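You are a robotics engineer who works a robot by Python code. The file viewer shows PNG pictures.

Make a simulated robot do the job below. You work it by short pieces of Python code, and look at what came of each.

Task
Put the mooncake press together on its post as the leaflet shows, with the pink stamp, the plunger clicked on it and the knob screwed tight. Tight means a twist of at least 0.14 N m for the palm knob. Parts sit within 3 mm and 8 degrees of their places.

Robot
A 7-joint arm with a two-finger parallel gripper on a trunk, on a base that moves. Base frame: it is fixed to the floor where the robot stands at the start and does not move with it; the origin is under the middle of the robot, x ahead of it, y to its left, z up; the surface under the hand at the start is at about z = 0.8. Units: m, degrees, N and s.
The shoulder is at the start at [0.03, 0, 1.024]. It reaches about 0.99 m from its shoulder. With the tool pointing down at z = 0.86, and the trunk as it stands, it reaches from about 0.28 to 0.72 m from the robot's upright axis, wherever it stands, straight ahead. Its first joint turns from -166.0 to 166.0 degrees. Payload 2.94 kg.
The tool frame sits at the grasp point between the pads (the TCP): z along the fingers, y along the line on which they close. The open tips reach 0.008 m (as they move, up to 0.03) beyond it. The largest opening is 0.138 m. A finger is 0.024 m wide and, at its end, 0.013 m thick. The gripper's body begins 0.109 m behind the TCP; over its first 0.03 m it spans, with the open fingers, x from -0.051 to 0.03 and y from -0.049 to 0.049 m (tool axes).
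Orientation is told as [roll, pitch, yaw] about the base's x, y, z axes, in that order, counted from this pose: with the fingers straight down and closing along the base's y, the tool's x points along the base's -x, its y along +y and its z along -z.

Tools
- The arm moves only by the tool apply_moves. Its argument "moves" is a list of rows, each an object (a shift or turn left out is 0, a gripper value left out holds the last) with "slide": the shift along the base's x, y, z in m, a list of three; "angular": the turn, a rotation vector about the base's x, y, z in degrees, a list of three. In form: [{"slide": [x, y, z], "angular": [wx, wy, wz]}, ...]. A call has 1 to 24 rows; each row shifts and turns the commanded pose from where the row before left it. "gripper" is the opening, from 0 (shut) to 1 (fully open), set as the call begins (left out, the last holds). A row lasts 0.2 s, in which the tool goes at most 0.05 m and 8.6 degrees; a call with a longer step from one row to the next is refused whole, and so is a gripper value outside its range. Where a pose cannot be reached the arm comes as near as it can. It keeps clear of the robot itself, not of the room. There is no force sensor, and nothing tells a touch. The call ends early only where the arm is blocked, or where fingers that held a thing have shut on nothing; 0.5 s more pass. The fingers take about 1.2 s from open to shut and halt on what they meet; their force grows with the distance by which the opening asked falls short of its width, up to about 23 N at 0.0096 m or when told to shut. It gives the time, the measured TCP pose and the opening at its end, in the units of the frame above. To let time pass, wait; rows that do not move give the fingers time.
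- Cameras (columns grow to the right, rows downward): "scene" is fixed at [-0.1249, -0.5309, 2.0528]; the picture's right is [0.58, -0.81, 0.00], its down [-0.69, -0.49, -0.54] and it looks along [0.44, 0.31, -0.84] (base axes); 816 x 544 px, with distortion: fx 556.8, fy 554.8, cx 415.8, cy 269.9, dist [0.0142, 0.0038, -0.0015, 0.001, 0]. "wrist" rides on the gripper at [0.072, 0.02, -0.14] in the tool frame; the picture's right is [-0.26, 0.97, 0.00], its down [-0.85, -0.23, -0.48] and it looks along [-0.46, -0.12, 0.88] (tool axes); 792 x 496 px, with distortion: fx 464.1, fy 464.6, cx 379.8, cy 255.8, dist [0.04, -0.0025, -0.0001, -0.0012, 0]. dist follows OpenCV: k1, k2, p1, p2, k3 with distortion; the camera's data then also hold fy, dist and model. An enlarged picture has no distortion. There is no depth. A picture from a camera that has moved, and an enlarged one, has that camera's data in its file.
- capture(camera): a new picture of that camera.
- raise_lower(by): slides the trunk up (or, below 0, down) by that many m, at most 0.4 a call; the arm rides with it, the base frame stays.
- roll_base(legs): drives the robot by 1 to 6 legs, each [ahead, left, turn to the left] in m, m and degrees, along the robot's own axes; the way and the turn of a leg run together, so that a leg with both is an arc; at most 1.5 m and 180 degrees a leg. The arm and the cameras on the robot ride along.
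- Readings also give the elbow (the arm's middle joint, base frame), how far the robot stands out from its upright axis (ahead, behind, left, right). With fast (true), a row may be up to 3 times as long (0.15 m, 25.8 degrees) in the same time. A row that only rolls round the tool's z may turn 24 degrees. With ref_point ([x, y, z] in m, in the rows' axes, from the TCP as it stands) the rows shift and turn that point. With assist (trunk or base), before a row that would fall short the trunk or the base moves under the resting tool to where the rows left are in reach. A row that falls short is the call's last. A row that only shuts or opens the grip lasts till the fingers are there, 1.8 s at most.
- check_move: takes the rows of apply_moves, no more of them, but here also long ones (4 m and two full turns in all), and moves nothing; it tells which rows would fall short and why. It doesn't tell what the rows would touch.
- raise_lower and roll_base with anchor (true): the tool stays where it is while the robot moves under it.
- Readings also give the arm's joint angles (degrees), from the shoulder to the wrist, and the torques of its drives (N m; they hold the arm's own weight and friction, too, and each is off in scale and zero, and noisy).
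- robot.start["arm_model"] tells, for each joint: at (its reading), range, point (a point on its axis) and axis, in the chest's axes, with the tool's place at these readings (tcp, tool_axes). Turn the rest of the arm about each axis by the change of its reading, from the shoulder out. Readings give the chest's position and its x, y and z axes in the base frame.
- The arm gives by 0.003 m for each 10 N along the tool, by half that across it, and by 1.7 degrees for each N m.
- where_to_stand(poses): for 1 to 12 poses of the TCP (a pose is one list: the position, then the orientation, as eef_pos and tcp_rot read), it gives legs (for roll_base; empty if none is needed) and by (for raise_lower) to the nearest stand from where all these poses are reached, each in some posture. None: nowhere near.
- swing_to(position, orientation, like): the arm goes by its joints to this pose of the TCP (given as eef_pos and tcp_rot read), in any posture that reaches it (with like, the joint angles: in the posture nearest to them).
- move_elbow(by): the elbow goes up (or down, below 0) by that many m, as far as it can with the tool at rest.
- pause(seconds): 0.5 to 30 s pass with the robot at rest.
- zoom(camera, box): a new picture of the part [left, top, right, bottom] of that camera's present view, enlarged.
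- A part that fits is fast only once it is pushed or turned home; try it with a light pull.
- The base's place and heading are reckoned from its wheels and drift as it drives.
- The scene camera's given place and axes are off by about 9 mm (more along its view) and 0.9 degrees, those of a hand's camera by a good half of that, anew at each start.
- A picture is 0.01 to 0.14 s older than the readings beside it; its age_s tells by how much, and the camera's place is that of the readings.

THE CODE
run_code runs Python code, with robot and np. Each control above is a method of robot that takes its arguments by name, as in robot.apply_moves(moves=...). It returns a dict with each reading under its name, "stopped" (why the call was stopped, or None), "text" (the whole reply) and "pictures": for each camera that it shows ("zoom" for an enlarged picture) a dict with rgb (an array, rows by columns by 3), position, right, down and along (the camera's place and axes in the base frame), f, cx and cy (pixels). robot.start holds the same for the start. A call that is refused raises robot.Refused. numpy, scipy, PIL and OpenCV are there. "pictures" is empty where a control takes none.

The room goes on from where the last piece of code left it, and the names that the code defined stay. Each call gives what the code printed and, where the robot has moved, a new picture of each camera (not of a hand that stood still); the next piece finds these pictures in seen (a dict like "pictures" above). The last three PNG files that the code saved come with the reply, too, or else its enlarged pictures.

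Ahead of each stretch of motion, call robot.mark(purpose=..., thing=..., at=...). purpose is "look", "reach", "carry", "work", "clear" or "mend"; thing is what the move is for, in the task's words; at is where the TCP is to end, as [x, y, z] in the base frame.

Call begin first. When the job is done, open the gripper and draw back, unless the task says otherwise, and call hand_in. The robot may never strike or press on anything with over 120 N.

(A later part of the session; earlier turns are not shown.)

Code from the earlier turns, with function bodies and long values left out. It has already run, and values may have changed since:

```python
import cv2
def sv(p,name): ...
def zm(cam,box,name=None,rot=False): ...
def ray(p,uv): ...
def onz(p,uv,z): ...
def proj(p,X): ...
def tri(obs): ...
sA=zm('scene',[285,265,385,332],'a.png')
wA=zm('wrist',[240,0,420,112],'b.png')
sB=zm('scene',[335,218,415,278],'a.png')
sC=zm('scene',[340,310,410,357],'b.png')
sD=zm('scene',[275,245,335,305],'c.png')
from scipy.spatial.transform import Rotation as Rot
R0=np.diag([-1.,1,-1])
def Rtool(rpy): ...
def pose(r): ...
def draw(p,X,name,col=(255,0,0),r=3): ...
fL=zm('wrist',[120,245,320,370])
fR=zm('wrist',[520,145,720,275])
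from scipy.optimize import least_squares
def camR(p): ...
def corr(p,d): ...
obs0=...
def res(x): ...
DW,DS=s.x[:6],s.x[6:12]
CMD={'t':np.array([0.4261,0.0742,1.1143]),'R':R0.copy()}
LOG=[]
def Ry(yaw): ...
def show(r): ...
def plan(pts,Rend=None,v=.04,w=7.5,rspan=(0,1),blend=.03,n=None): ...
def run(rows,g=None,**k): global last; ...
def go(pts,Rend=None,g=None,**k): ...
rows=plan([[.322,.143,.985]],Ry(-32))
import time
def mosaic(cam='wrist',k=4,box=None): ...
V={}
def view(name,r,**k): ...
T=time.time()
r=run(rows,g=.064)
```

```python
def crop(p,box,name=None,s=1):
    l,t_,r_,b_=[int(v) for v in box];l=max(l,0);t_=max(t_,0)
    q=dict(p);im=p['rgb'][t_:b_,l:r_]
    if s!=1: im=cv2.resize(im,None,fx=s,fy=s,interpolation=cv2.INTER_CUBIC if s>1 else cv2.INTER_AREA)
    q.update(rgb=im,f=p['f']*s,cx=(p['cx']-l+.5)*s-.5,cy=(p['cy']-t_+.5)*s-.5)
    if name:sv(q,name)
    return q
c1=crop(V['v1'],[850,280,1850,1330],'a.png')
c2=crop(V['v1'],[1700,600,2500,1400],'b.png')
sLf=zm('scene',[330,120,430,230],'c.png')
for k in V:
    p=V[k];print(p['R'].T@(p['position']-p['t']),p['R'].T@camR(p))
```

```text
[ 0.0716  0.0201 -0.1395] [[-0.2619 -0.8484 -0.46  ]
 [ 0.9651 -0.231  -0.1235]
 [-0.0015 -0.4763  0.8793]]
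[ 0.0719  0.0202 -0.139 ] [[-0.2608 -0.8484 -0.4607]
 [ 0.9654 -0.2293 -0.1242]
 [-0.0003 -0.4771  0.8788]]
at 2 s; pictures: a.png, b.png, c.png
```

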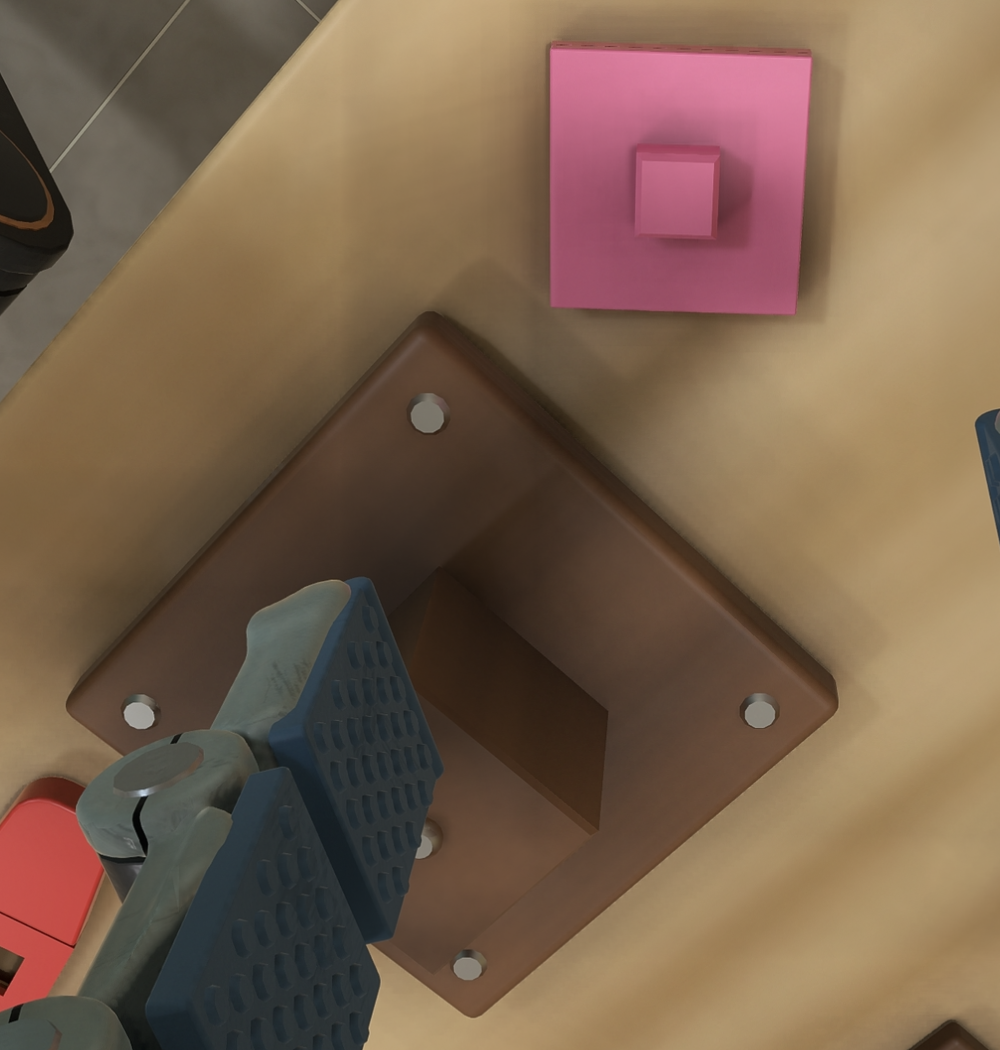

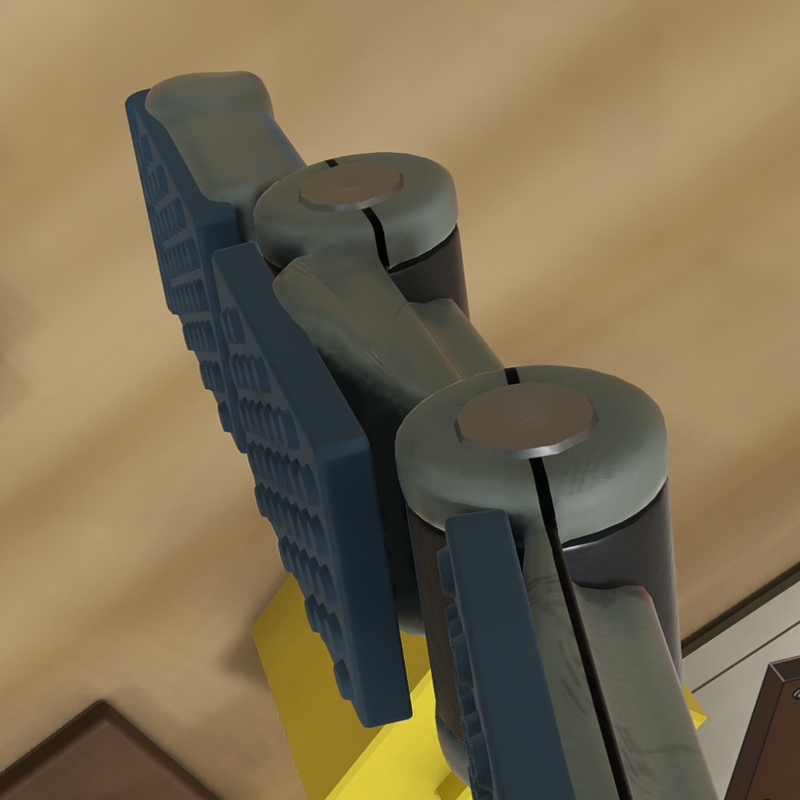

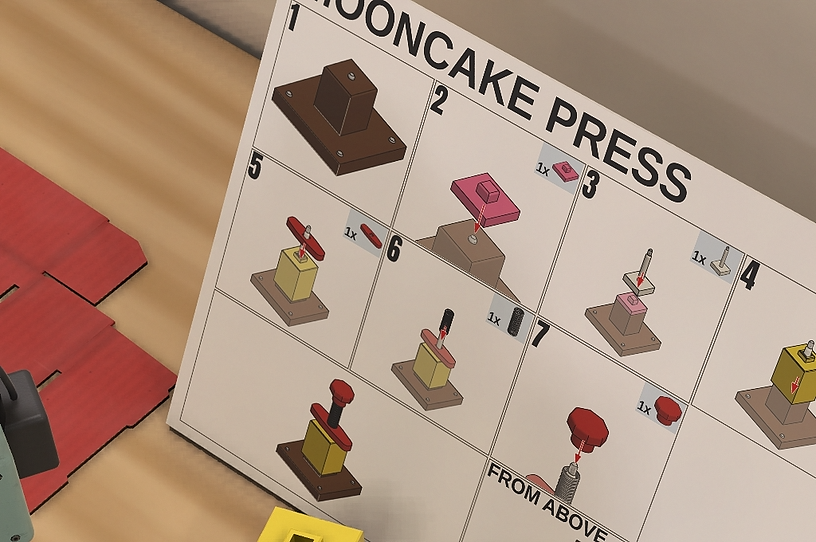

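```python
def mount():
    ps=[p['R'].T@(p['position']-p['t']) for p in V.values()]
    return np.mean(ps,0),Rot.from_matrix([p['R'].T@camR(p) for p in V.values()]).mean().as_matrix()
def toolpose(p):
    mp,mR=MOUNT;R=camR(p)@mR.T;return np.array(p['position'])-R@mp,R
MOUNT=mount()
OBS=[(n,'s' if c=='s' else 'v0',p,uv) for n,c,p,uv in obs0]
OBS+=[('sNL','s',sA,(281,289.5)),('sNR','s',sA,(482,437)),('sNL','v1',c1,(427,414.5)),('sNR','v1',c1,(139,714)),('sFL','v1',c1,(759.5,712.5)),('sFR','v1',c1,(467.5,968))]
OBS+=[('k%d'%i,'s',sD,uv) for i,uv in enumerate([(328,340),(478,329),(477,457),(324,469)])]
OBS+=[('k%d'%i,'v1',c1,uv) for i,uv in enumerate([(812,57),(795,314),(551,306),(551,49)])]
# finger tip corners: (view,pic,sx,sy,uv)
FO=[('v0',fL,1,-1,(337,55)),('v0',fL,-1,-1,(440,255)),('v0',fR,1,1,(213,76)),('v0',fR,-1,1,(233,311)),
('v1',c1,1,-1,(368,576)),('v1',c1,-1,-1,(444,771)),('v1',c2,1,1,(123,98)),('v1',c2,-1,1,(169,311))]
for v,p,sx,sy,uv in FO:
    t,R=toolpose(p);o,d=ray(corr(p,DW),uv);o=R.T@(o-t);d=R.T@d
    print(v,sx,sy,o+d*(sx*.0112-o[0])/d[0], o+d*(sy*V[v]['gap']/2-o[1])/d[1])
for n in ['sNL','sNR','sFL','sFR','k0','k1','k2','k3']:
    print(n,tri([(corr(p,DS if c=='s' else DW),uv) for nn,c,p,uv in OBS if nn==n]))
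d0=crop(V['v0'],[450,0,1650,900],'a.png');d1=crop(V['v1'],[700,1000,2100,1950],'b.png');d2=crop(V['v0'],[850,800,2250,1400],'c.png')
```

```text
v0 1 -1 [ 0.0112 -0.0694  0.0103] [ 0.0114 -0.0691  0.0097]
v0 -1 -1 [-0.0112 -0.0675  0.0067] [-0.0127 -0.0691  0.0094]
v0 1 1 [0.0112 0.0692 0.0089] [0.0114 0.0691 0.0085]
v0 -1 1 [-0.0112  0.068   0.0057] [-0.0131  0.0691  0.0091]
v1 1 -1 [ 0.0112 -0.0323  0.031 ] [ 0.0119 -0.0318  0.0291]
v1 -1 -1 [-0.0112 -0.0312  0.0272] [-0.0122 -0.0318  0.0292]
v1 1 1 [0.0112 0.032  0.0298] [0.0123 0.0318 0.0268]
v1 -1 1 [-0.0112  0.0317  0.0261] [-0.0112  0.0318  0.0262]
sNL (array([0.3044, 0.0927, 0.815 ]), [0.0, 0.0])
sNR (array([0.3008, 0.0072, 0.8139]), [0.0001, 0.0001])
sFL (array([0.3899, 0.0889, 0.8145]), [0.0002, 0.0001, 0.0001])
sFR (array([0.3864, 0.0031, 0.8134]), [0.0001, 0.0003, 0.0002])
k0 (array([0.3137, 0.1819, 0.8087]), [0.0003, 0.0003])
k1 (array([0.3419, 0.1488, 0.808 ]), [0.0001, 0.0001])
k2 (array([0.3091, 0.1206, 0.8075]), [0.0, 0.0])
k3 (array([0.2807, 0.1537, 0.8082]), [0.0004, 0.0004])
at 2 s; pictures: a.png, b.png, c.png
```

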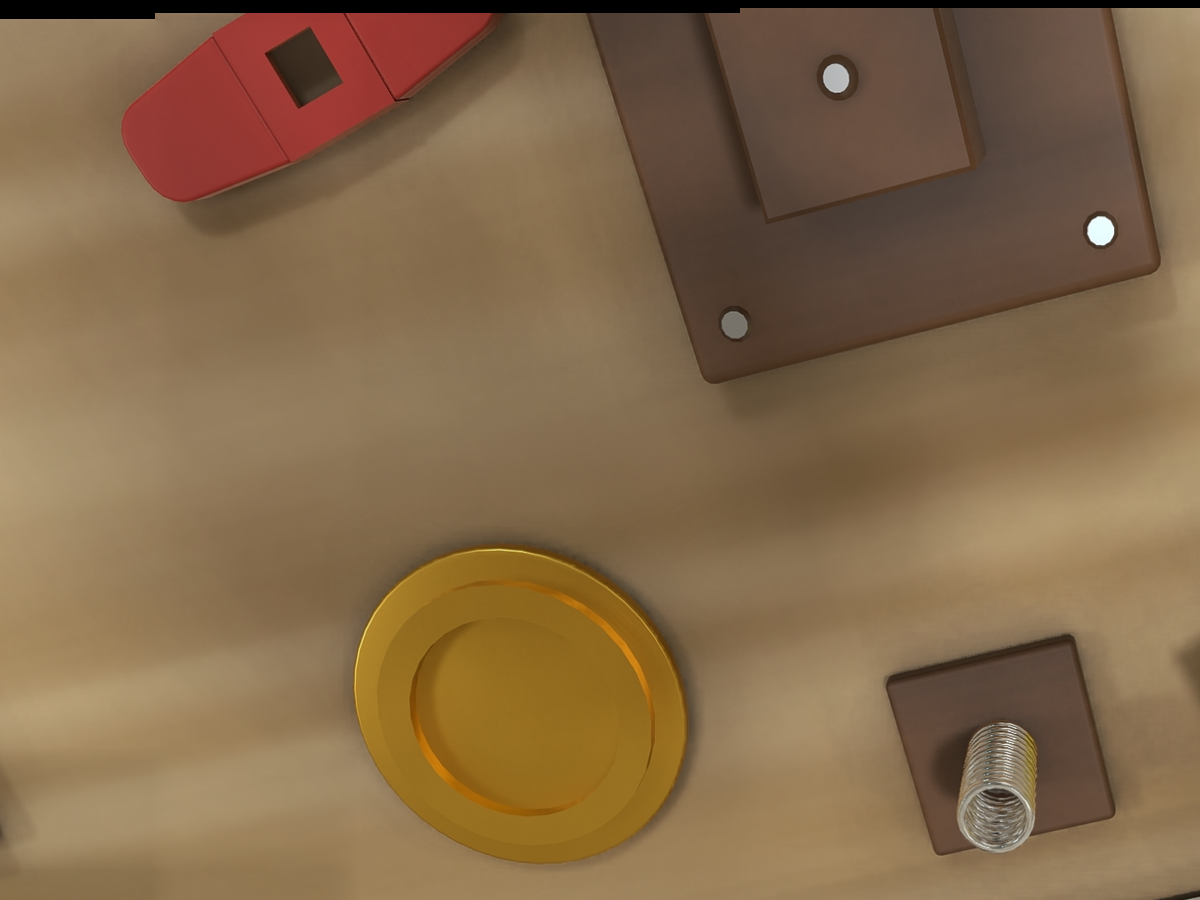

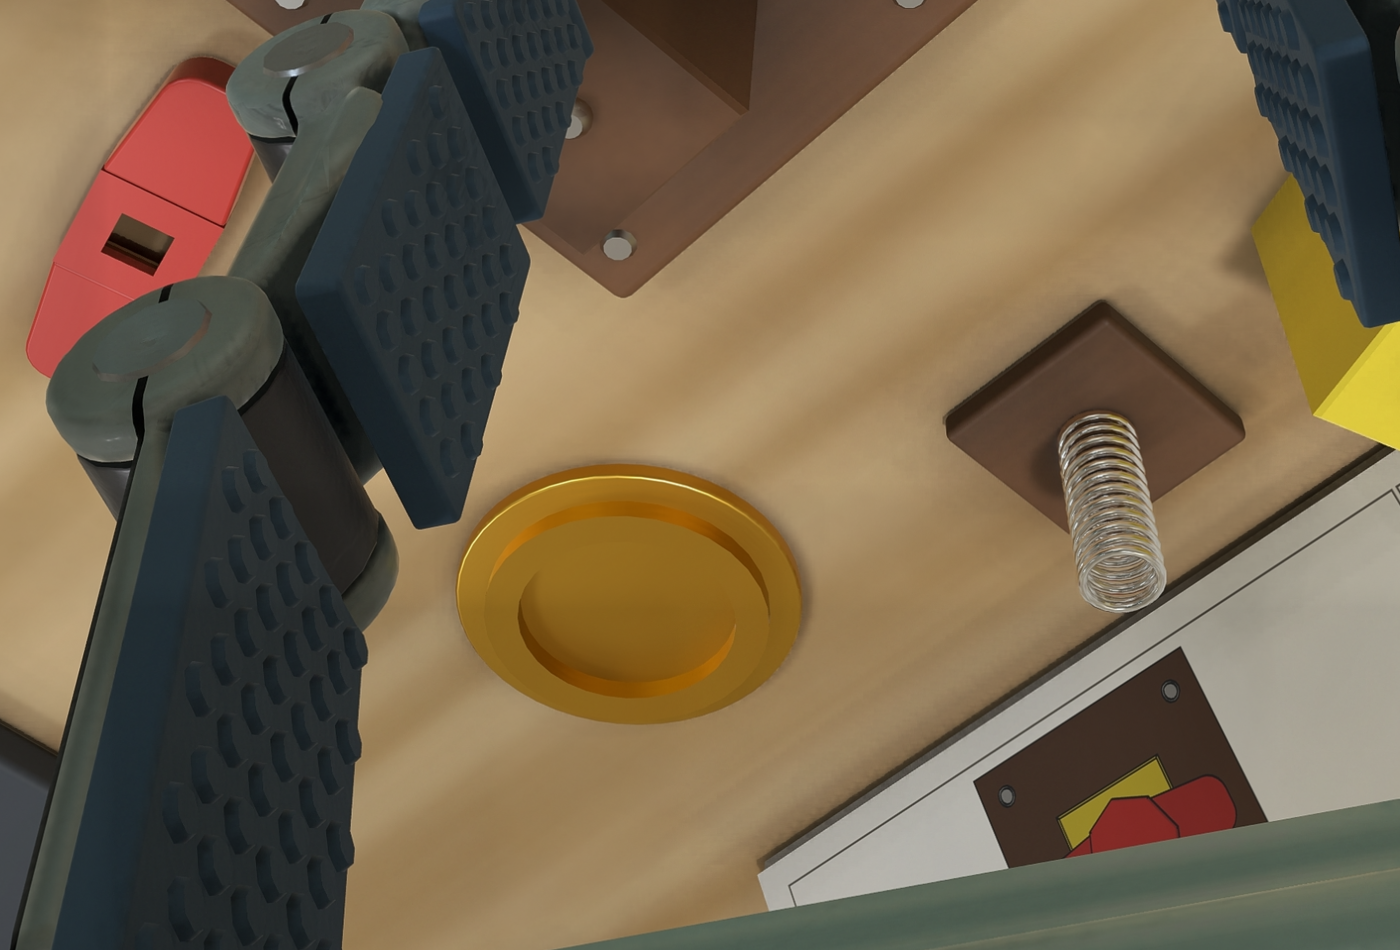

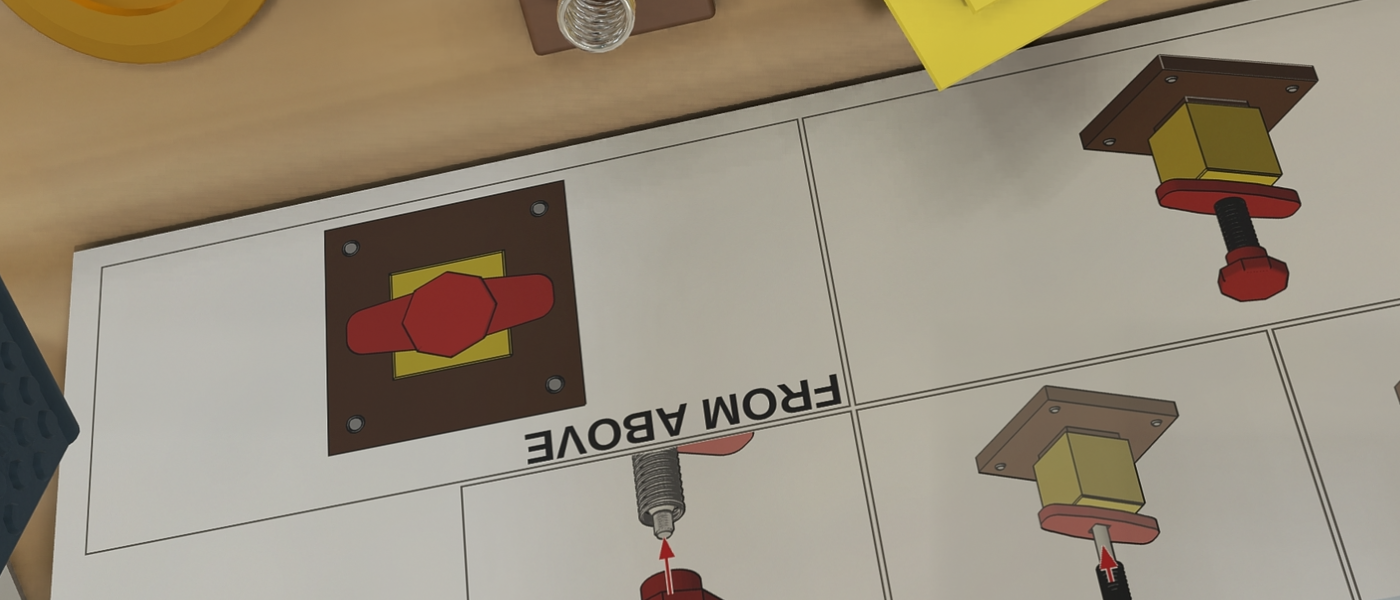

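```python
OBS+=[('l1','v0',d2,(350.5,248)),('l1','v1',d1,(1006.5,796)),('l2','v0',d2,(539.5,208.5)),('l2','v1',d1,(1171,690.5)),('l2','s',sB,(719,287)),
('l3','v0',d2,(102,267)),('l3','v1',d1,(789,886)),('l4','v0',d2,(797.5,119)),('l4','v1',d1,(1391,491)),('l5','v0',d2,(555,384)),('l5','s',sB,(773,138)),
('spr','v1',d1,(1122.5,581)),('slNR','v1',d1,(1314,415)),('slNRb','v1',d1,(1252,229))]
OBS+=[('h%d'%i,'v0',d0,uv) for i,uv in enumerate([(265,52),(310,27),(343,84),(299,109)])]
OBS+=[('h%d'%i,'v1',d1,uv) for i,uv in enumerate([(100,251),(122,213),(175,237),(154,275)])]
OBS+=[('h%d'%i,'s',sC,uv) for i,uv in enumerate([(373,294),(324,273),(351,228),(400,248)])]
def BA():
    global DW,DS,LM,DV
    names=sorted({o[0] for o in OBS});vs=sorted({o[1] for o in OBS}-{'s'});fv=sorted({f[0] for f in FO})
    def un(x):
        i=13+len(fv);j=i+6*len(vs)
        return x[:6],x[6:12],x[12],dict(zip(fv,x[13:i])),dict(zip(vs,x[i:j].reshape(-1,6))),dict(zip(names,x[j:].reshape(-1,3)))
    def res(x):
        dw,ds,a,tz,dv,P=un(x)
        r=[dw/np.array([.004,.004,.007,.008,.008,.008]),ds/np.array([.007,.007,.012,.013,.013,.013]),[(a-.012)/.0005,(tz['v0']-.008)/.0007]]
        for v in vs:r.append(dv[v]/np.array([.0003]*3+[.0009]*3))
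        zs=np.array([P[n][2] for n in['sNL','sNR','sFL','sFR']]);r.append((zs-zs.mean())/.0001)
        for n,c,p,uv in OBS: r.append((proj(corr(p,ds if c=='s' else dw+dv[c]),P[n])-uv)/1.2)
        for v,p,sx,sy,uv in FO:
            t,R=toolpose(p);r.append((proj(corr(p,dw),t+R@[sx*a,sy*V[v]['gap']/2,tz[v]])-uv)/5)
        return np.concatenate(r)
    x0=np.r_[DW,DS,.012,[.02]*len(fv),np.zeros(6*len(vs)),np.concatenate([tri([(corr(o[2],DS if o[1]=='s' else DW),o[3]) for o in OBS if o[0]==n])[0] for n in names])]
    s=least_squares(res,x0,x_scale=.01,max_nfev=15);DW,DS,a,tz,DV,LM=un(s.x)
    print('cost',s.cost,len(s.fun)-len(x0),'DW',DW,'DS',DS,a,tz);print('sd',np.sqrt(np.diag(np.linalg.inv(s.jac.T@s.jac)))[:12]);print(DV)
    for n in names:print(n,LM[n])
BA()
def sq(c):
    c=np.array(c);ang=[np.degrees(np.arctan2(*(c[i]-c[i-1])[1::-1])) for i in range(4)]
    return c.mean(0),np.degrees(np.angle(np.exp(4j*np.radians(ang)).mean()))/4,np.linalg.norm(c-np.roll(c,1,0),axis=1)
ck,yk,_=sq([LM['k%d'%i] for i in range(4)]);print(ck,yk,_)
r=go([[ck[0],ck[1],.872]],Ry(yk-90))
view('v2',r,box=(150,80,600,440));e=crop(V['v2'],[600,320,2400,1760],'a.png',.75)
```

```text
cost 8.159240748327505 64 DW [-0.0023 -0.0001 -0.0111 -0.0014 -0.0071  0.005 ] DS [-0.0021 -0.0011 -0.0054  0.0108 -0.0044 -0.0027] 0.012093242630300132 {'v0': np.float64(0.008117057922387027), 'v1': np.float64(0.028292474371253915)}
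sd [0.0008 0.0006 0.0008 0.0023 0.0041 0.0023 0.0047 0.005  0.0047 0.0036
 0.0033 0.0032]
{'v0': array([-0.    , -0.    ,  0.    ,  0.    ,  0.0001, -0.0003]), 'v1': array([ 0.    ,  0.    , -0.    , -0.    , -0.0002,  0.0003])}
h0 [ 0.3082 -0.0791  0.8075]
h1 [ 0.3063 -0.0674  0.8073]
h2 [ 0.3183 -0.0653  0.8071]
h3 [ 0.3204 -0.077   0.8073]
k0 [0.3144 0.1806 0.8056]
k1 [0.3429 0.1473 0.8055]
k2 [0.3098 0.1187 0.8052]
k3 [0.2812 0.1519 0.8053]
l1 [ 0.5657 -0.0599  0.8182]
l2 [ 0.5677 -0.0059  0.8185]
l3 [ 0.5574 -0.1332  0.8086]
l4 [0.5642 0.0675 0.8101]
l5 [ 0.5944 -0.007   0.8654]
pin [0.3467 0.0459 0.8614]
sFL [0.3913 0.0873 0.8129]
sFR [0.3881 0.001  0.8129]
sNL [0.3051 0.0905 0.8129]
sNR [0.3018 0.0043 0.8129]
slFL [0.5286 0.1546 0.859 ]
slFR [0.5434 0.1049 0.8588]
slNL [0.4787 0.1402 0.8579]
slNLb [0.4786 0.1403 0.7972]
slNR [0.4931 0.0901 0.8591]
slNRb [0.4932 0.0903 0.7978]
spr [0.5066 0.0296 0.8491]
[0.312  0.1496 0.8054] 40.75302816256192 [0.0439 0.0438 0.0438 0.0438]
t 3.7 pos [0.3107, 0.1517, 0.8708] rot [0.1, 0.0, -49.3] gap 0.0635 stopped None cmd [0.312  0.1496 0.872 ]
  q [-25.2, 4.1, 3.2, 134.2, -0.3, 41.7, 77.9] tau [0.06, -8.58, 0.19, -5.91, 0.07, -0.12, -0.03] chest [-0.0007, -0.0004, 1.0239]
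at 4 s; pictures: scene, wrist, a.png
```

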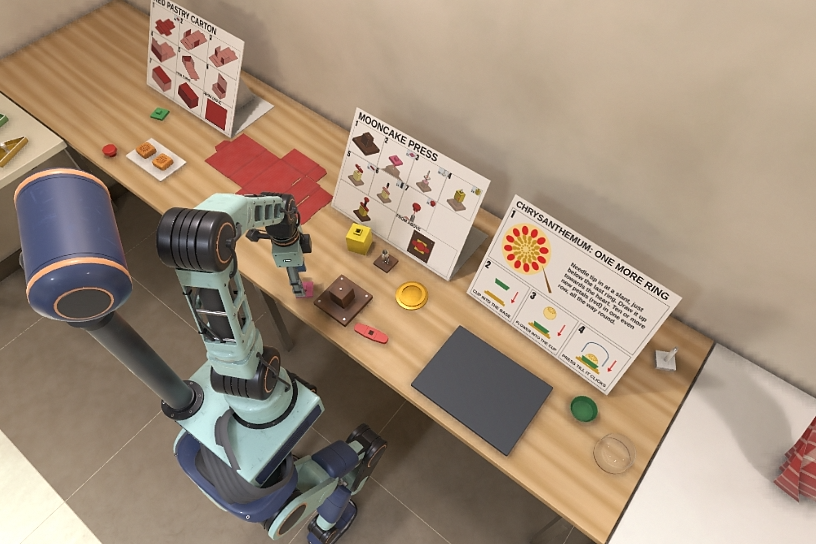

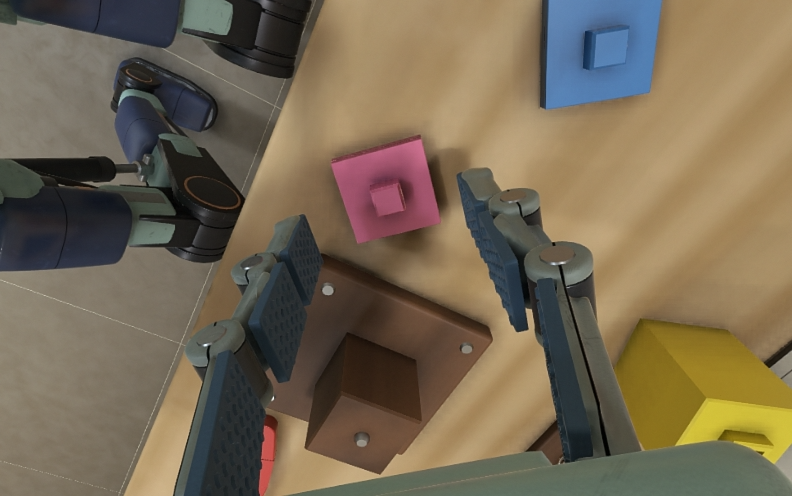

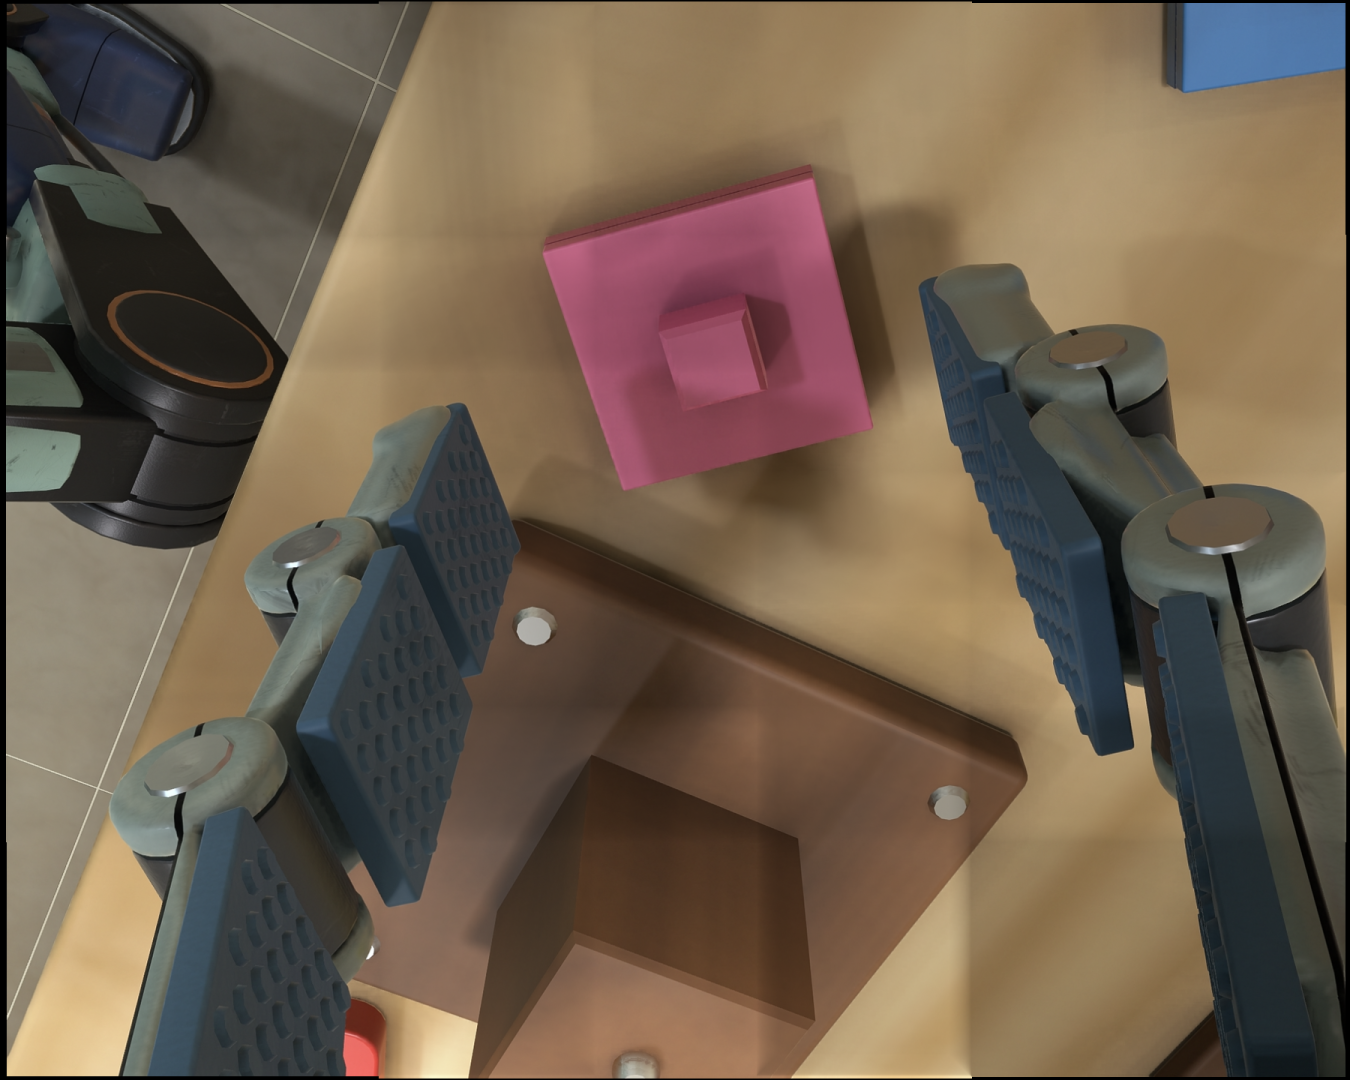

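```python
e2=zm('wrist',[270,370,470,496],'a.png');e3=zm('wrist',[592,310,792,460],'b.png');e4=zm('wrist',[290,125,490,251],'c.png')
print(toolpose(e2),toolpose(V['v2']))
```

```text
(array([0.3091, 0.1511, 0.871 ]), array([[-0.6518,  0.7584,  0.0008],
       [ 0.7584,  0.6518,  0.0027],
       [ 0.0015,  0.0024, -1.    ]])) (array([0.3091, 0.1511, 0.871 ]), array([[-0.6518,  0.7584,  0.0008],
       [ 0.7584,  0.6518,  0.0027],
       [ 0.0015,  0.0024, -1.    ]]))
at 4 s; pictures: a.png, b.png, c.png
```

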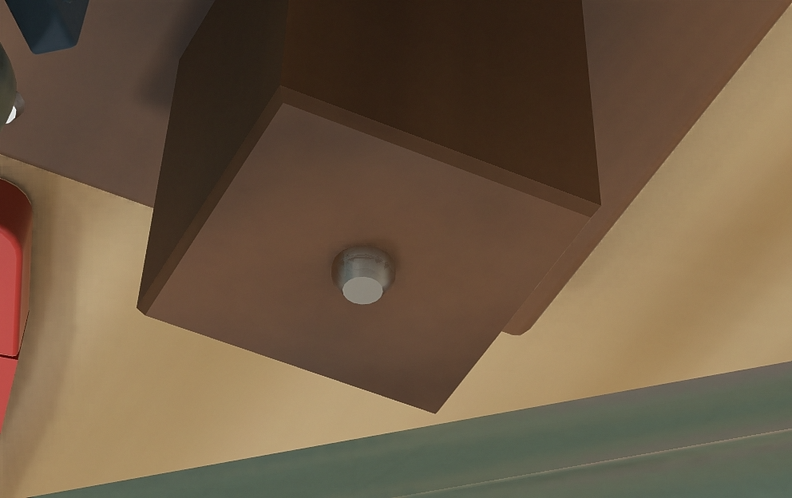

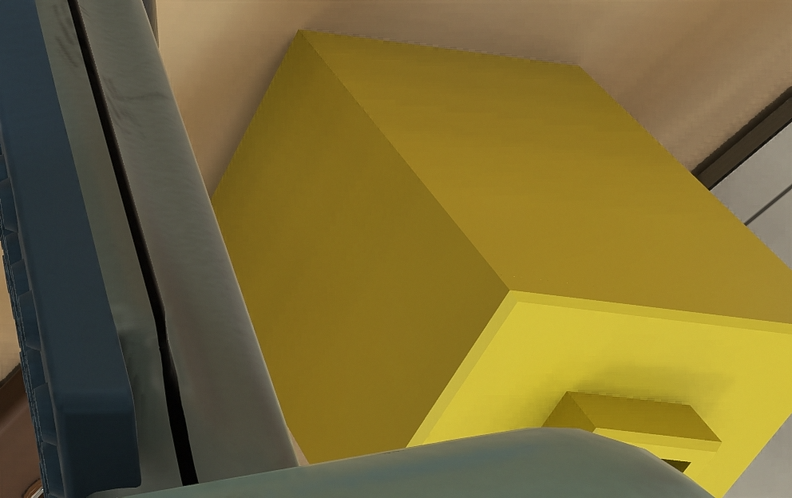

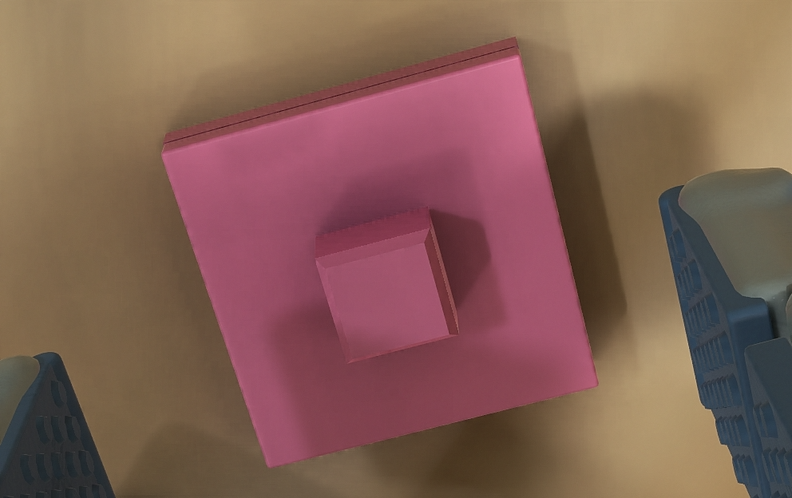

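```python
OBS+=[('pin','v2',e2,(362.5,290.5)),('sNL','v2',e,(534,629)),('sFL','v2',e,(950.5,805)),('slNLb','v2',e3,(299,28)),('slNL','v2',e3,(510,290))]
OBS+=[('k%d'%i,'v2',e4,uv) for i,uv in enumerate([(521,55),(598,386),(268,467),(161,153)])]
OBS+=[('pNL','v2',e2,(284,103)),('pFL','v2',e2,(591,217)),('pFR','v2',e2,(436,413)),('pNR','v2',e2,(146,315)),('pFR','v0',wA,(281,233)),('pFL','v0',wA,(504,175)),('pFL','v1',c1,(592,834))]
OBS+=[('k0b','v2',e4,(517,38)),('k3b','v2',e4,(165,135)),('k3b','s',sD,(327,486))]
BA()
print(last['pictures'].keys(), seen['wrist']['position'], V['v2']['position'])
w=corr(e4,DW+DV['v2'])
def zalong(p,uv,xy):
    o,d=ray(p,uv);s=(np.array(xy[:2])-o[:2])@d[:2]/(d[:2]@d[:2]);return o+s*d
print(zalong(w,(517,38),LM['k0']),zalong(w,(165,135),LM['k3']))
```

```text
cost 15.897473945917932 84 DW [-0.0019  0.0002 -0.0111  0.0002 -0.0092  0.0046] DS [-0.0015  0.0007 -0.0041  0.0116 -0.0052 -0.0015] 0.012089618865152082 {'v0': np.float64(0.008107922426673804), 'v1': np.float64(0.028398606170038292)}
code13:25: RuntimeWarning: invalid value encountered in sqrt
  print('cost',s.cost,len(s.fun)-len(x0),'DW',DW,'DS',DS,a,tz);print('sd',np.sqrt(np.diag(np.linalg.inv(s.jac.T@s.jac)))[:12]);print(DV)
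sd [0.0006 0.0005 0.0008 0.0018 0.0031 0.0022 0.0044 0.0043 0.0033 0.0031
 0.0031 0.0029]
{'v0': array([ 0.    , -0.0001, -0.    ,  0.0004,  0.0005,  0.    ]), 'v1': array([-0.0001, -0.    , -0.0003, -0.    , -0.0005,  0.0003]), 'v2': array([ 0.0002,  0.0001,  0.0002, -0.0002,  0.0001, -0.0004])}
h0 [ 0.3073 -0.079   0.808 ]
h1 [ 0.3054 -0.0673  0.8078]
h2 [ 0.3174 -0.0653  0.8075]
h3 [ 0.3195 -0.0769  0.8077]
k0 [0.3138 0.1806 0.8059]
k0b [-5.9768  6.6809 35.7158]
k1 [0.3422 0.1473 0.8058]
k2 [0.3089 0.1187 0.8055]
k3 [0.2804 0.1519 0.8058]
k3b [0.28   0.1516 0.7976]
l1 [ 0.5648 -0.0601  0.8179]
l2 [ 0.5667 -0.0059  0.8185]
l3 [ 0.5566 -0.1334  0.8082]
l4 [0.5634 0.0673 0.8099]
l5 [ 0.5934 -0.007   0.8654]
pFL [0.3679 0.066  0.858 ]
pFR [0.3662 0.024  0.8578]
pNL [  5.0064 -13.8395 -13.7149]
pNR [ 1.2313 -3.5105 -2.0615]
pin [0.3459 0.0459 0.8617]
sFL [0.3906 0.0873 0.8131]
sFR [0.3872 0.001  0.8131]
sNL [0.3044 0.0906 0.8132]
sNR [0.301  0.0044 0.8132]
slFL [0.5278 0.1545 0.8592]
slFR [0.5426 0.1048 0.8589]
slNL [0.4776 0.1399 0.8591]
slNLb [0.4778 0.1403 0.7976]
slNR [0.4923 0.0901 0.8592]
slNRb [0.4923 0.0903 0.798 ]
spr [0.5058 0.0296 0.8491]
dict_keys([]) [0.2775 0.2183 1.0104] [0.2775 0.2183 1.0104]
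[0.3139 0.1807 0.798 ] [0.2801 0.1519 0.7986]
at 4 s; pictures: none, as the robot has not moved
```

```python
OBS=[o for o in OBS if o[0] not in('k0b','pNL','pNR')]
def now():
    p=robot.capture(camera='wrist')['pictures']['wrist'];return toolpose(p)
def rpy(R): return Rot.from_matrix(R@R0.T).as_euler('xyz',degrees=True)
def sync():
    t,R=now();print('now',t,rpy(R).round(2),'err',(t-CMD['t'])*1000);CMD['t'],CMD['R']=t,R
sync()
robot.mark(purpose='reach',thing='pink stamp',at=[.3113,.1496,.8298])
r=go([[.3113,.1496,.8298]],Ry(-49.25),v=.015)
sync()
g1=zm('wrist',[260,110,520,273],'a.png')
```

```text
now [0.3091 0.1511 0.871 ] [  0.14   0.09 -49.32] err [-2.9272  1.5498 -1.0043]
t 5.0 pos [0.3157, 0.147, 0.8308] rot [0.2, 0.0, -49.3] gap 0.0635 stopped None cmd [0.3113 0.1496 0.8298]
  q [-24.8, 9.9, 2.8, 136.0, -0.8, 33.9, 77.6] tau [-0.4, -9.83, 0.19, -5.08, -0.02, -0.05, 0.04] chest [-0.0006, -0.0004, 1.0239]
now [0.3133 0.1496 0.8304] [  0.13   0.02 -49.23] err [ 2.0194 -0.043   0.5842]
at 5 s; pictures: scene, wrist, a.png
```

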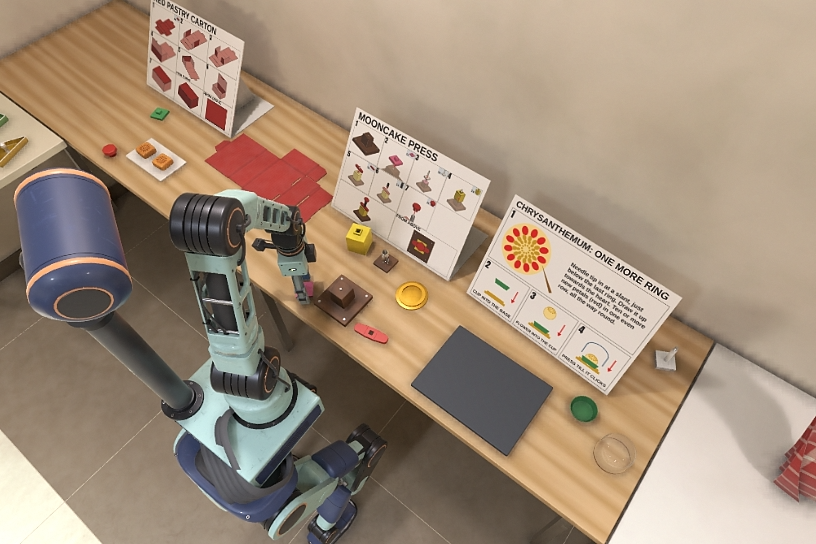

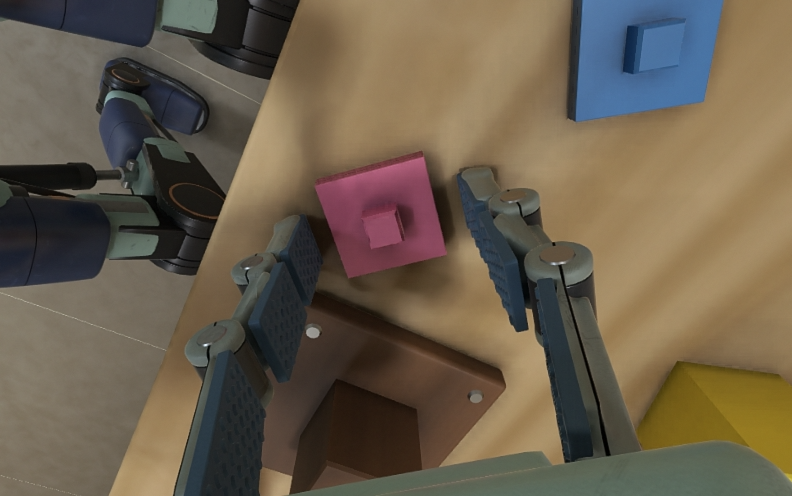

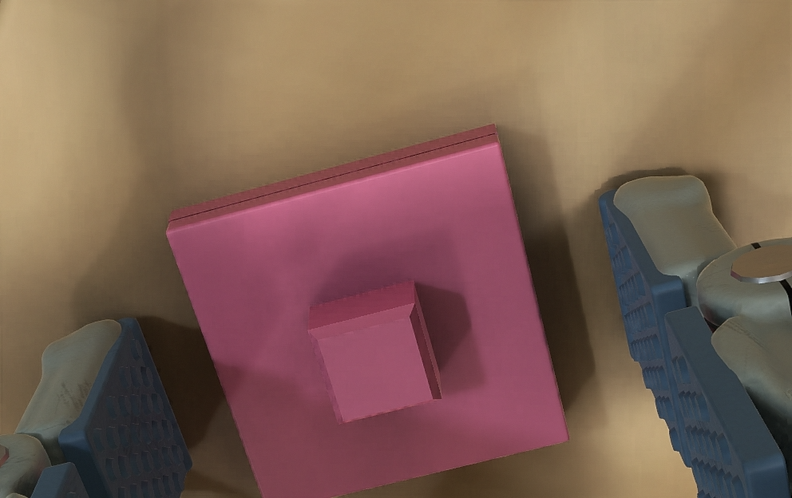

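```python
for i,uv in [(0,(501,142)),(1,(569,440)),(3,(165,232))]: print(onz(corr(g1,DW),uv,.8058)-LM['k%d'%i])
W=seen['wrist']
for n,uv in [('sNL',(313,332)),('sFL',(476,398))]: print(onz(corr(W,DW),uv,.8131)-LM[n])
for i in range(3): print(now()[0])
print(last['text'])
```

```text
[ 0.0004  0.0009 -0.0001]
[ 0.0002  0.0008 -0.    ]
[0.0001 0.0006 0.    ]
[ 0.0004  0.0006 -0.0001]
[ 0.0004  0.0005 -0.    ]
[0.3133 0.1496 0.8304]
[0.3133 0.1496 0.8304]
[0.3133 0.1496 0.8304]
time_s: 5.0
eef_pos: [0.3157, 0.147, 0.8308]
tcp_rot: [0.2, 0.0, -49.3]
finger_gap: 0.0635
joint angles: [-24.8, 9.9, 2.8, 136.0, -0.8, 33.9, 77.6]
joint torques: [-0.4, -9.83, 0.19, -5.08, -0.02, -0.05, 0.04]
elbow: [0.1144, 0.041, 1.3705]
joints allow a turn about the tool's z of: [100.0, -310.0]
trunk travel left (down, up): [-0.244, 0.209]
robot x, y, heading: [0.0001, -0.0009, 0.1]
stands out: [0.37, 0.283, 0.283, 0.283]
chest position: [-0.0006, -0.0004, 1.0239]
chest axes: [[1.0, 0.0, 0.0], [0.0, 1.0, 0.0], [0.0, 0.0, 1.0]]
at 5 s; pictures: none, as the robot has not moved
```

```python
r=run([{}],g=.032)
g2=zm('wrist',[270,130,510,290],'a.png');print(now()[0])
```

```text
t 5.7 pos [0.3159, 0.1471, 0.8309] rot [-0.3, 0.0, -49.3] gap 0.044 stopped None cmd [0.3133 0.1496 0.8304]
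  q [-24.9, 10.2, 2.8, 135.6, -0.9, 34.6, 77.7] tau [-0.05, -9.45, 0.37, -4.96, 0.06, 0.0, 0.0] chest [-0.0006, -0.0004, 1.0239]
[0.3136 0.1499 0.831 ]
at 6 s; pictures: scene, wrist, a.png
```

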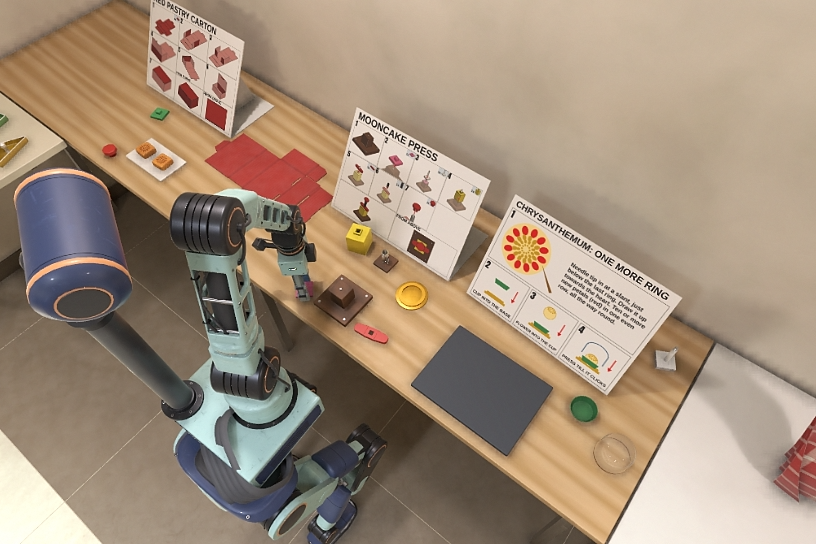

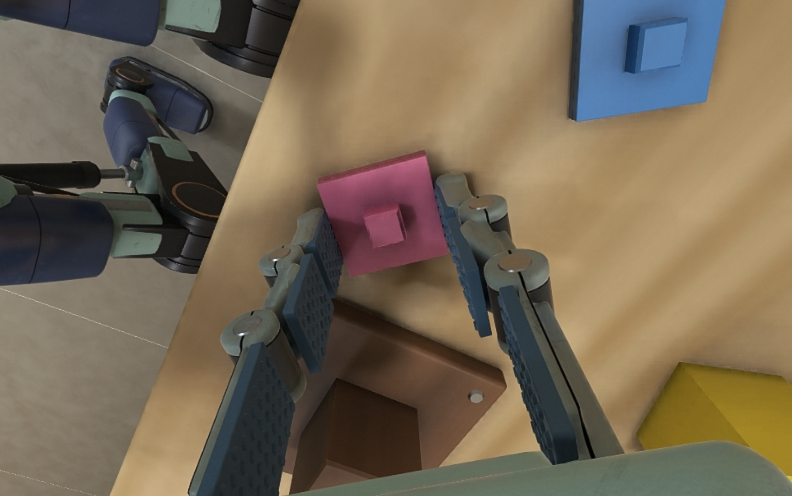

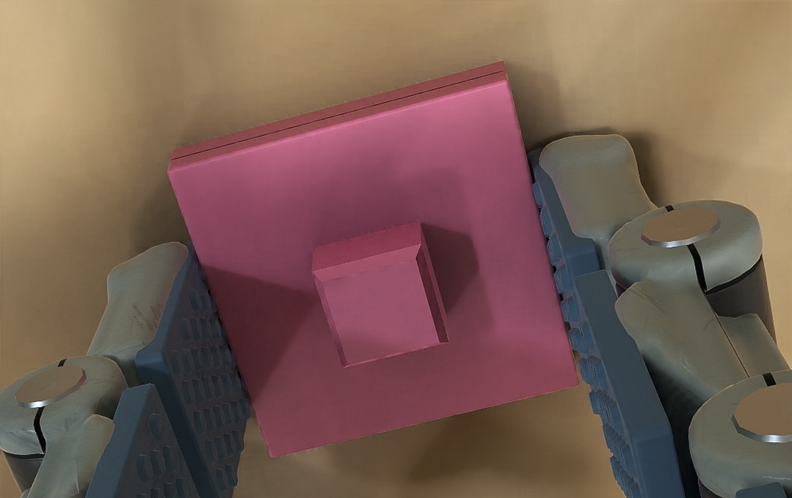

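```python
def intool(p):
    t,R=toolpose(p);q=corr(p,DW)
    q['position']=R.T@(q['position']-t)
    for k in('right','down','along'):q[k]=R.T@q[k]
    return q
def pnp(p,model,uvs,x0,free=(0,1,2,3,4,5),prior=None):
    x0=np.array(x0,float);free=list(free);model=np.array(model,float)
    def f(y):
        x=x0.copy();x[free]=y
        r=(proj(p,x[:3]+Rot.from_euler('xyz',x[3:],degrees=True).apply(model))-np.array(uvs)).ravel()
        if prior is not None:r=np.r_[r,(x-x0)/np.array(prior)]
        return r
    s=least_squares(f,x0[free],x_scale=np.array([.001]*3+[1]*3)[free]);x=x0.copy();x[free]=s.x;return x,np.abs(s.fun).max().round(1)
def square(h,z=0): return np.array([[h,h,z],[-h,h,z],[-h,-h,z],[h,-h,z]])
print(pnp(intool(g2),square(.022),[(509,79),(579,385),(272,458),(167,171)],[0,0,.025,0,0,0]))
print(pnp(intool(g2),square(.022),[(509,79),(579,385),(272,458),(167,171)],[0,0,.025,0,0,0],free=(0,1,2,5)))
am=robot.start['arm_model']
def fk(q):
    T=np.eye(4);J=[]
    for i in range(7):
        a=np.array(am['axis'][i]);a=a/np.linalg.norm(a);p=np.array(am['point'][i])
        J.append((T[:3,:3]@p+T[:3,3],T[:3,:3]@a))
        Ri=Rot.from_rotvec(a*np.radians(q[i]-am['at'][i])).as_matrix();Ti=np.eye(4);Ti[:3,:3]=Ri;Ti[:3,3]=p-Ri@p;T=T@Ti
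    return T[:3,:3]@am['tcp']+T[:3,3],T[:3,:3]@np.array(am['tool_axes']).T,J
for c,_,l in LOG: 
    t,R,_=fk(l['joint angles']);print(t+l['chest position'],rpy(R).round(1),l['eef_pos'],l['tcp_rot'])
print(rpy(now()[1]))
```

```text
(array([0.0018, 0.0001, 0.0248, 0.1347, 0.4807, 0.1401]), np.float64(0.9))
(array([0.0017, 0.    , 0.025 , 0.    , 0.    , 0.0914]), np.float64(1.0))
[0.3197 0.1437 0.9851] [ -0.3  -0.2 -31.9] [0.3208, 0.1441, 0.9862] [-0.3, -0.2, -32.0]
[0.3095 0.1506 0.87  ] [  0.    0.  -49.3] [0.3107, 0.1517, 0.8708] [0.1, 0.0, -49.3]
[0.3144 0.1477 0.8301] [  0.2  -0.  -49.4] [0.3157, 0.147, 0.8308] [0.2, 0.0, -49.3]
[0.3138 0.1477 0.8299] [ -0.4   0.1 -49.3] [0.3159, 0.1471, 0.8309] [-0.3, 0.0, -49.3]
[ -0.3746   0.104  -49.322 ]
at 6 s; pictures: none, as the robot has not moved
```

```python
CMD['t']=np.array([.3142,.1481,.8308]);CMD['R']=Rtool([-.14,-.09,-49.18])
def err():
    t,R=now();print('now',t,rpy(R).round(2),'err mm',((t-CMD['t'])*1000).round(1));return t,R
POST=np.array([.3458,.0458,.858]);PY=-2.22
robot.mark(purpose='carry',thing='pink stamp',at=[.3475,.0457,.891])
r=go([[.3142,.1481,.915],[.3475,.0457,.915],[.3475,.0457,.902]],Ry(PY),v=.03,rspan=(.1,.9))
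err()
g3=zm('wrist',[230,60,550,260],'a.png');g4=zm('wrist',[270,130,510,290],'b.png');s3=zm('scene',[295,255,395,322],'c.png')
```

```text
t 8.1 pos [0.3479, 0.045, 0.9007] rot [0.0, -0.2, -2.0] gap 0.044 stopped None cmd [0.3475 0.0457 0.902 ]
  q [-14.0, 0.6, -5.9, 131.8, 0.0, 47.4, 10.2] tau [-0.41, -8.29, 0.15, -6.33, 0.03, -0.07, 0.04] chest [-0.0006, -0.0004, 1.0239]
now [0.3456 0.0456 0.901 ] [-0.03 -0.05 -2.16] err mm [-1.9 -0.1 -1. ]
at 8 s; pictures: scene, wrist, a.png, b.png, c.png
```

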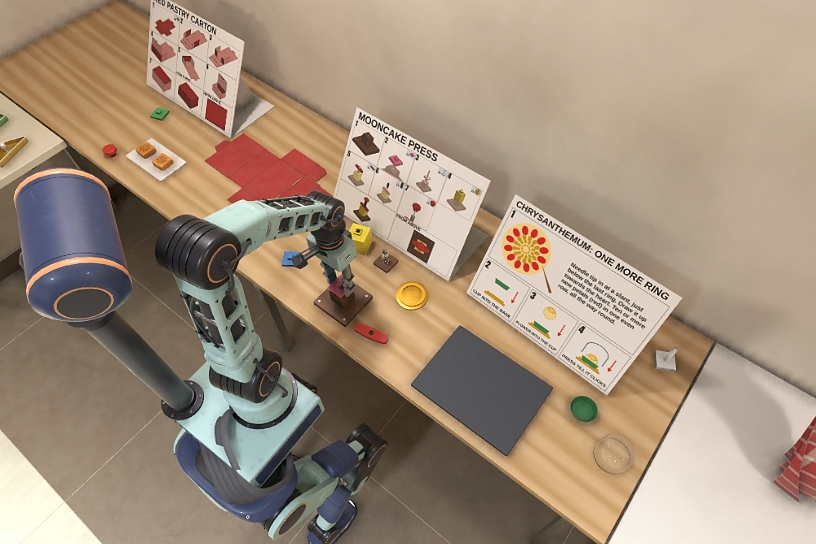

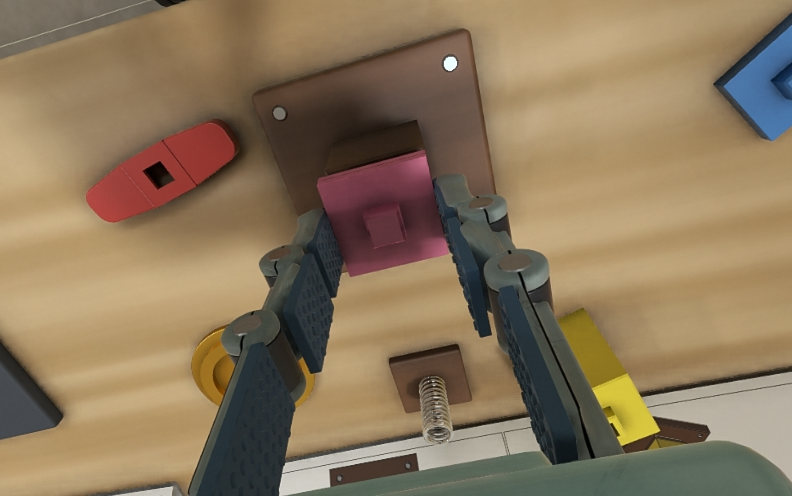

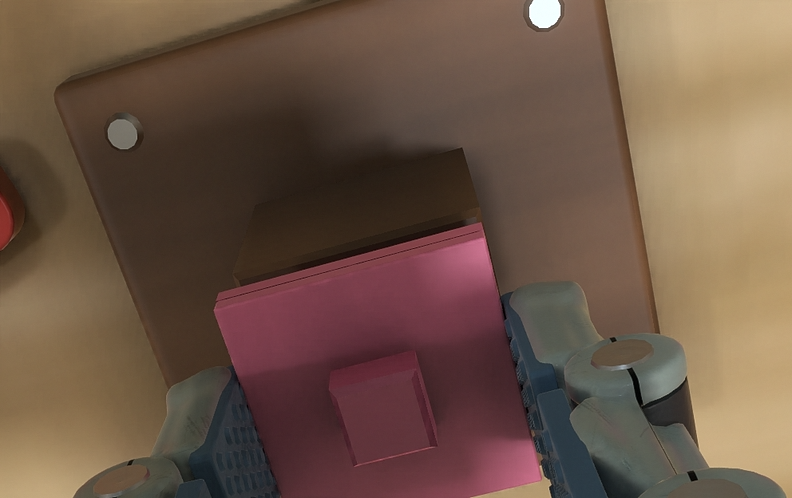

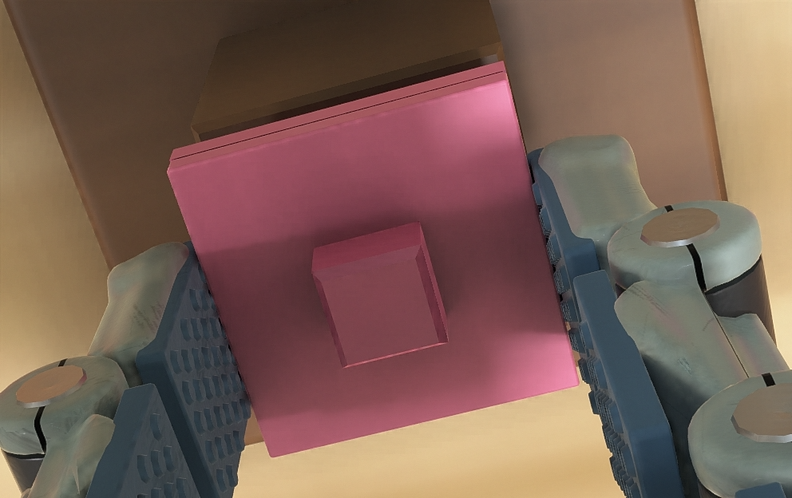

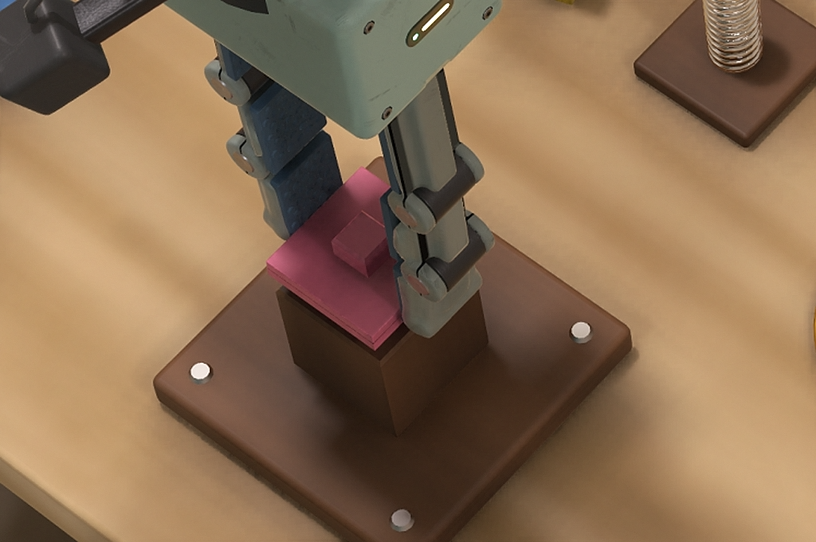

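```python
V['v3']=dict(g3);V['v3']['t'],V['v3']['R']=pose(last);V['v3']['gap']=.044
for n,uv in [('sNL',(544.5,12)),('sNR',(122.5,134))]: print(onz(corr(g3,DW),uv,.8131)-LM[n])
t,R=toolpose(g3)
st=t+(square(.022,.025)+[.0017,0,0])@R.T
print(st.mean(0),proj(corr(s3,DS),st))
g5=zm('wrist',[70,105,270,231],'a.png');g6=zm('wrist',[320,340,560,490],'b.png');g7=zm('wrist',[500,300,740,450],'c.png')
```

```text
[-0.0011  0.0003 -0.0001]
[-0.0013  0.0004 -0.0001]
[0.3439 0.0457 0.876 ] [[263.2252 263.7859]
 [359.3012 168.3545]
 [465.1535 241.8401]
 [369.4937 339.3238]]
at 8 s; pictures: a.png, b.png, c.png
```

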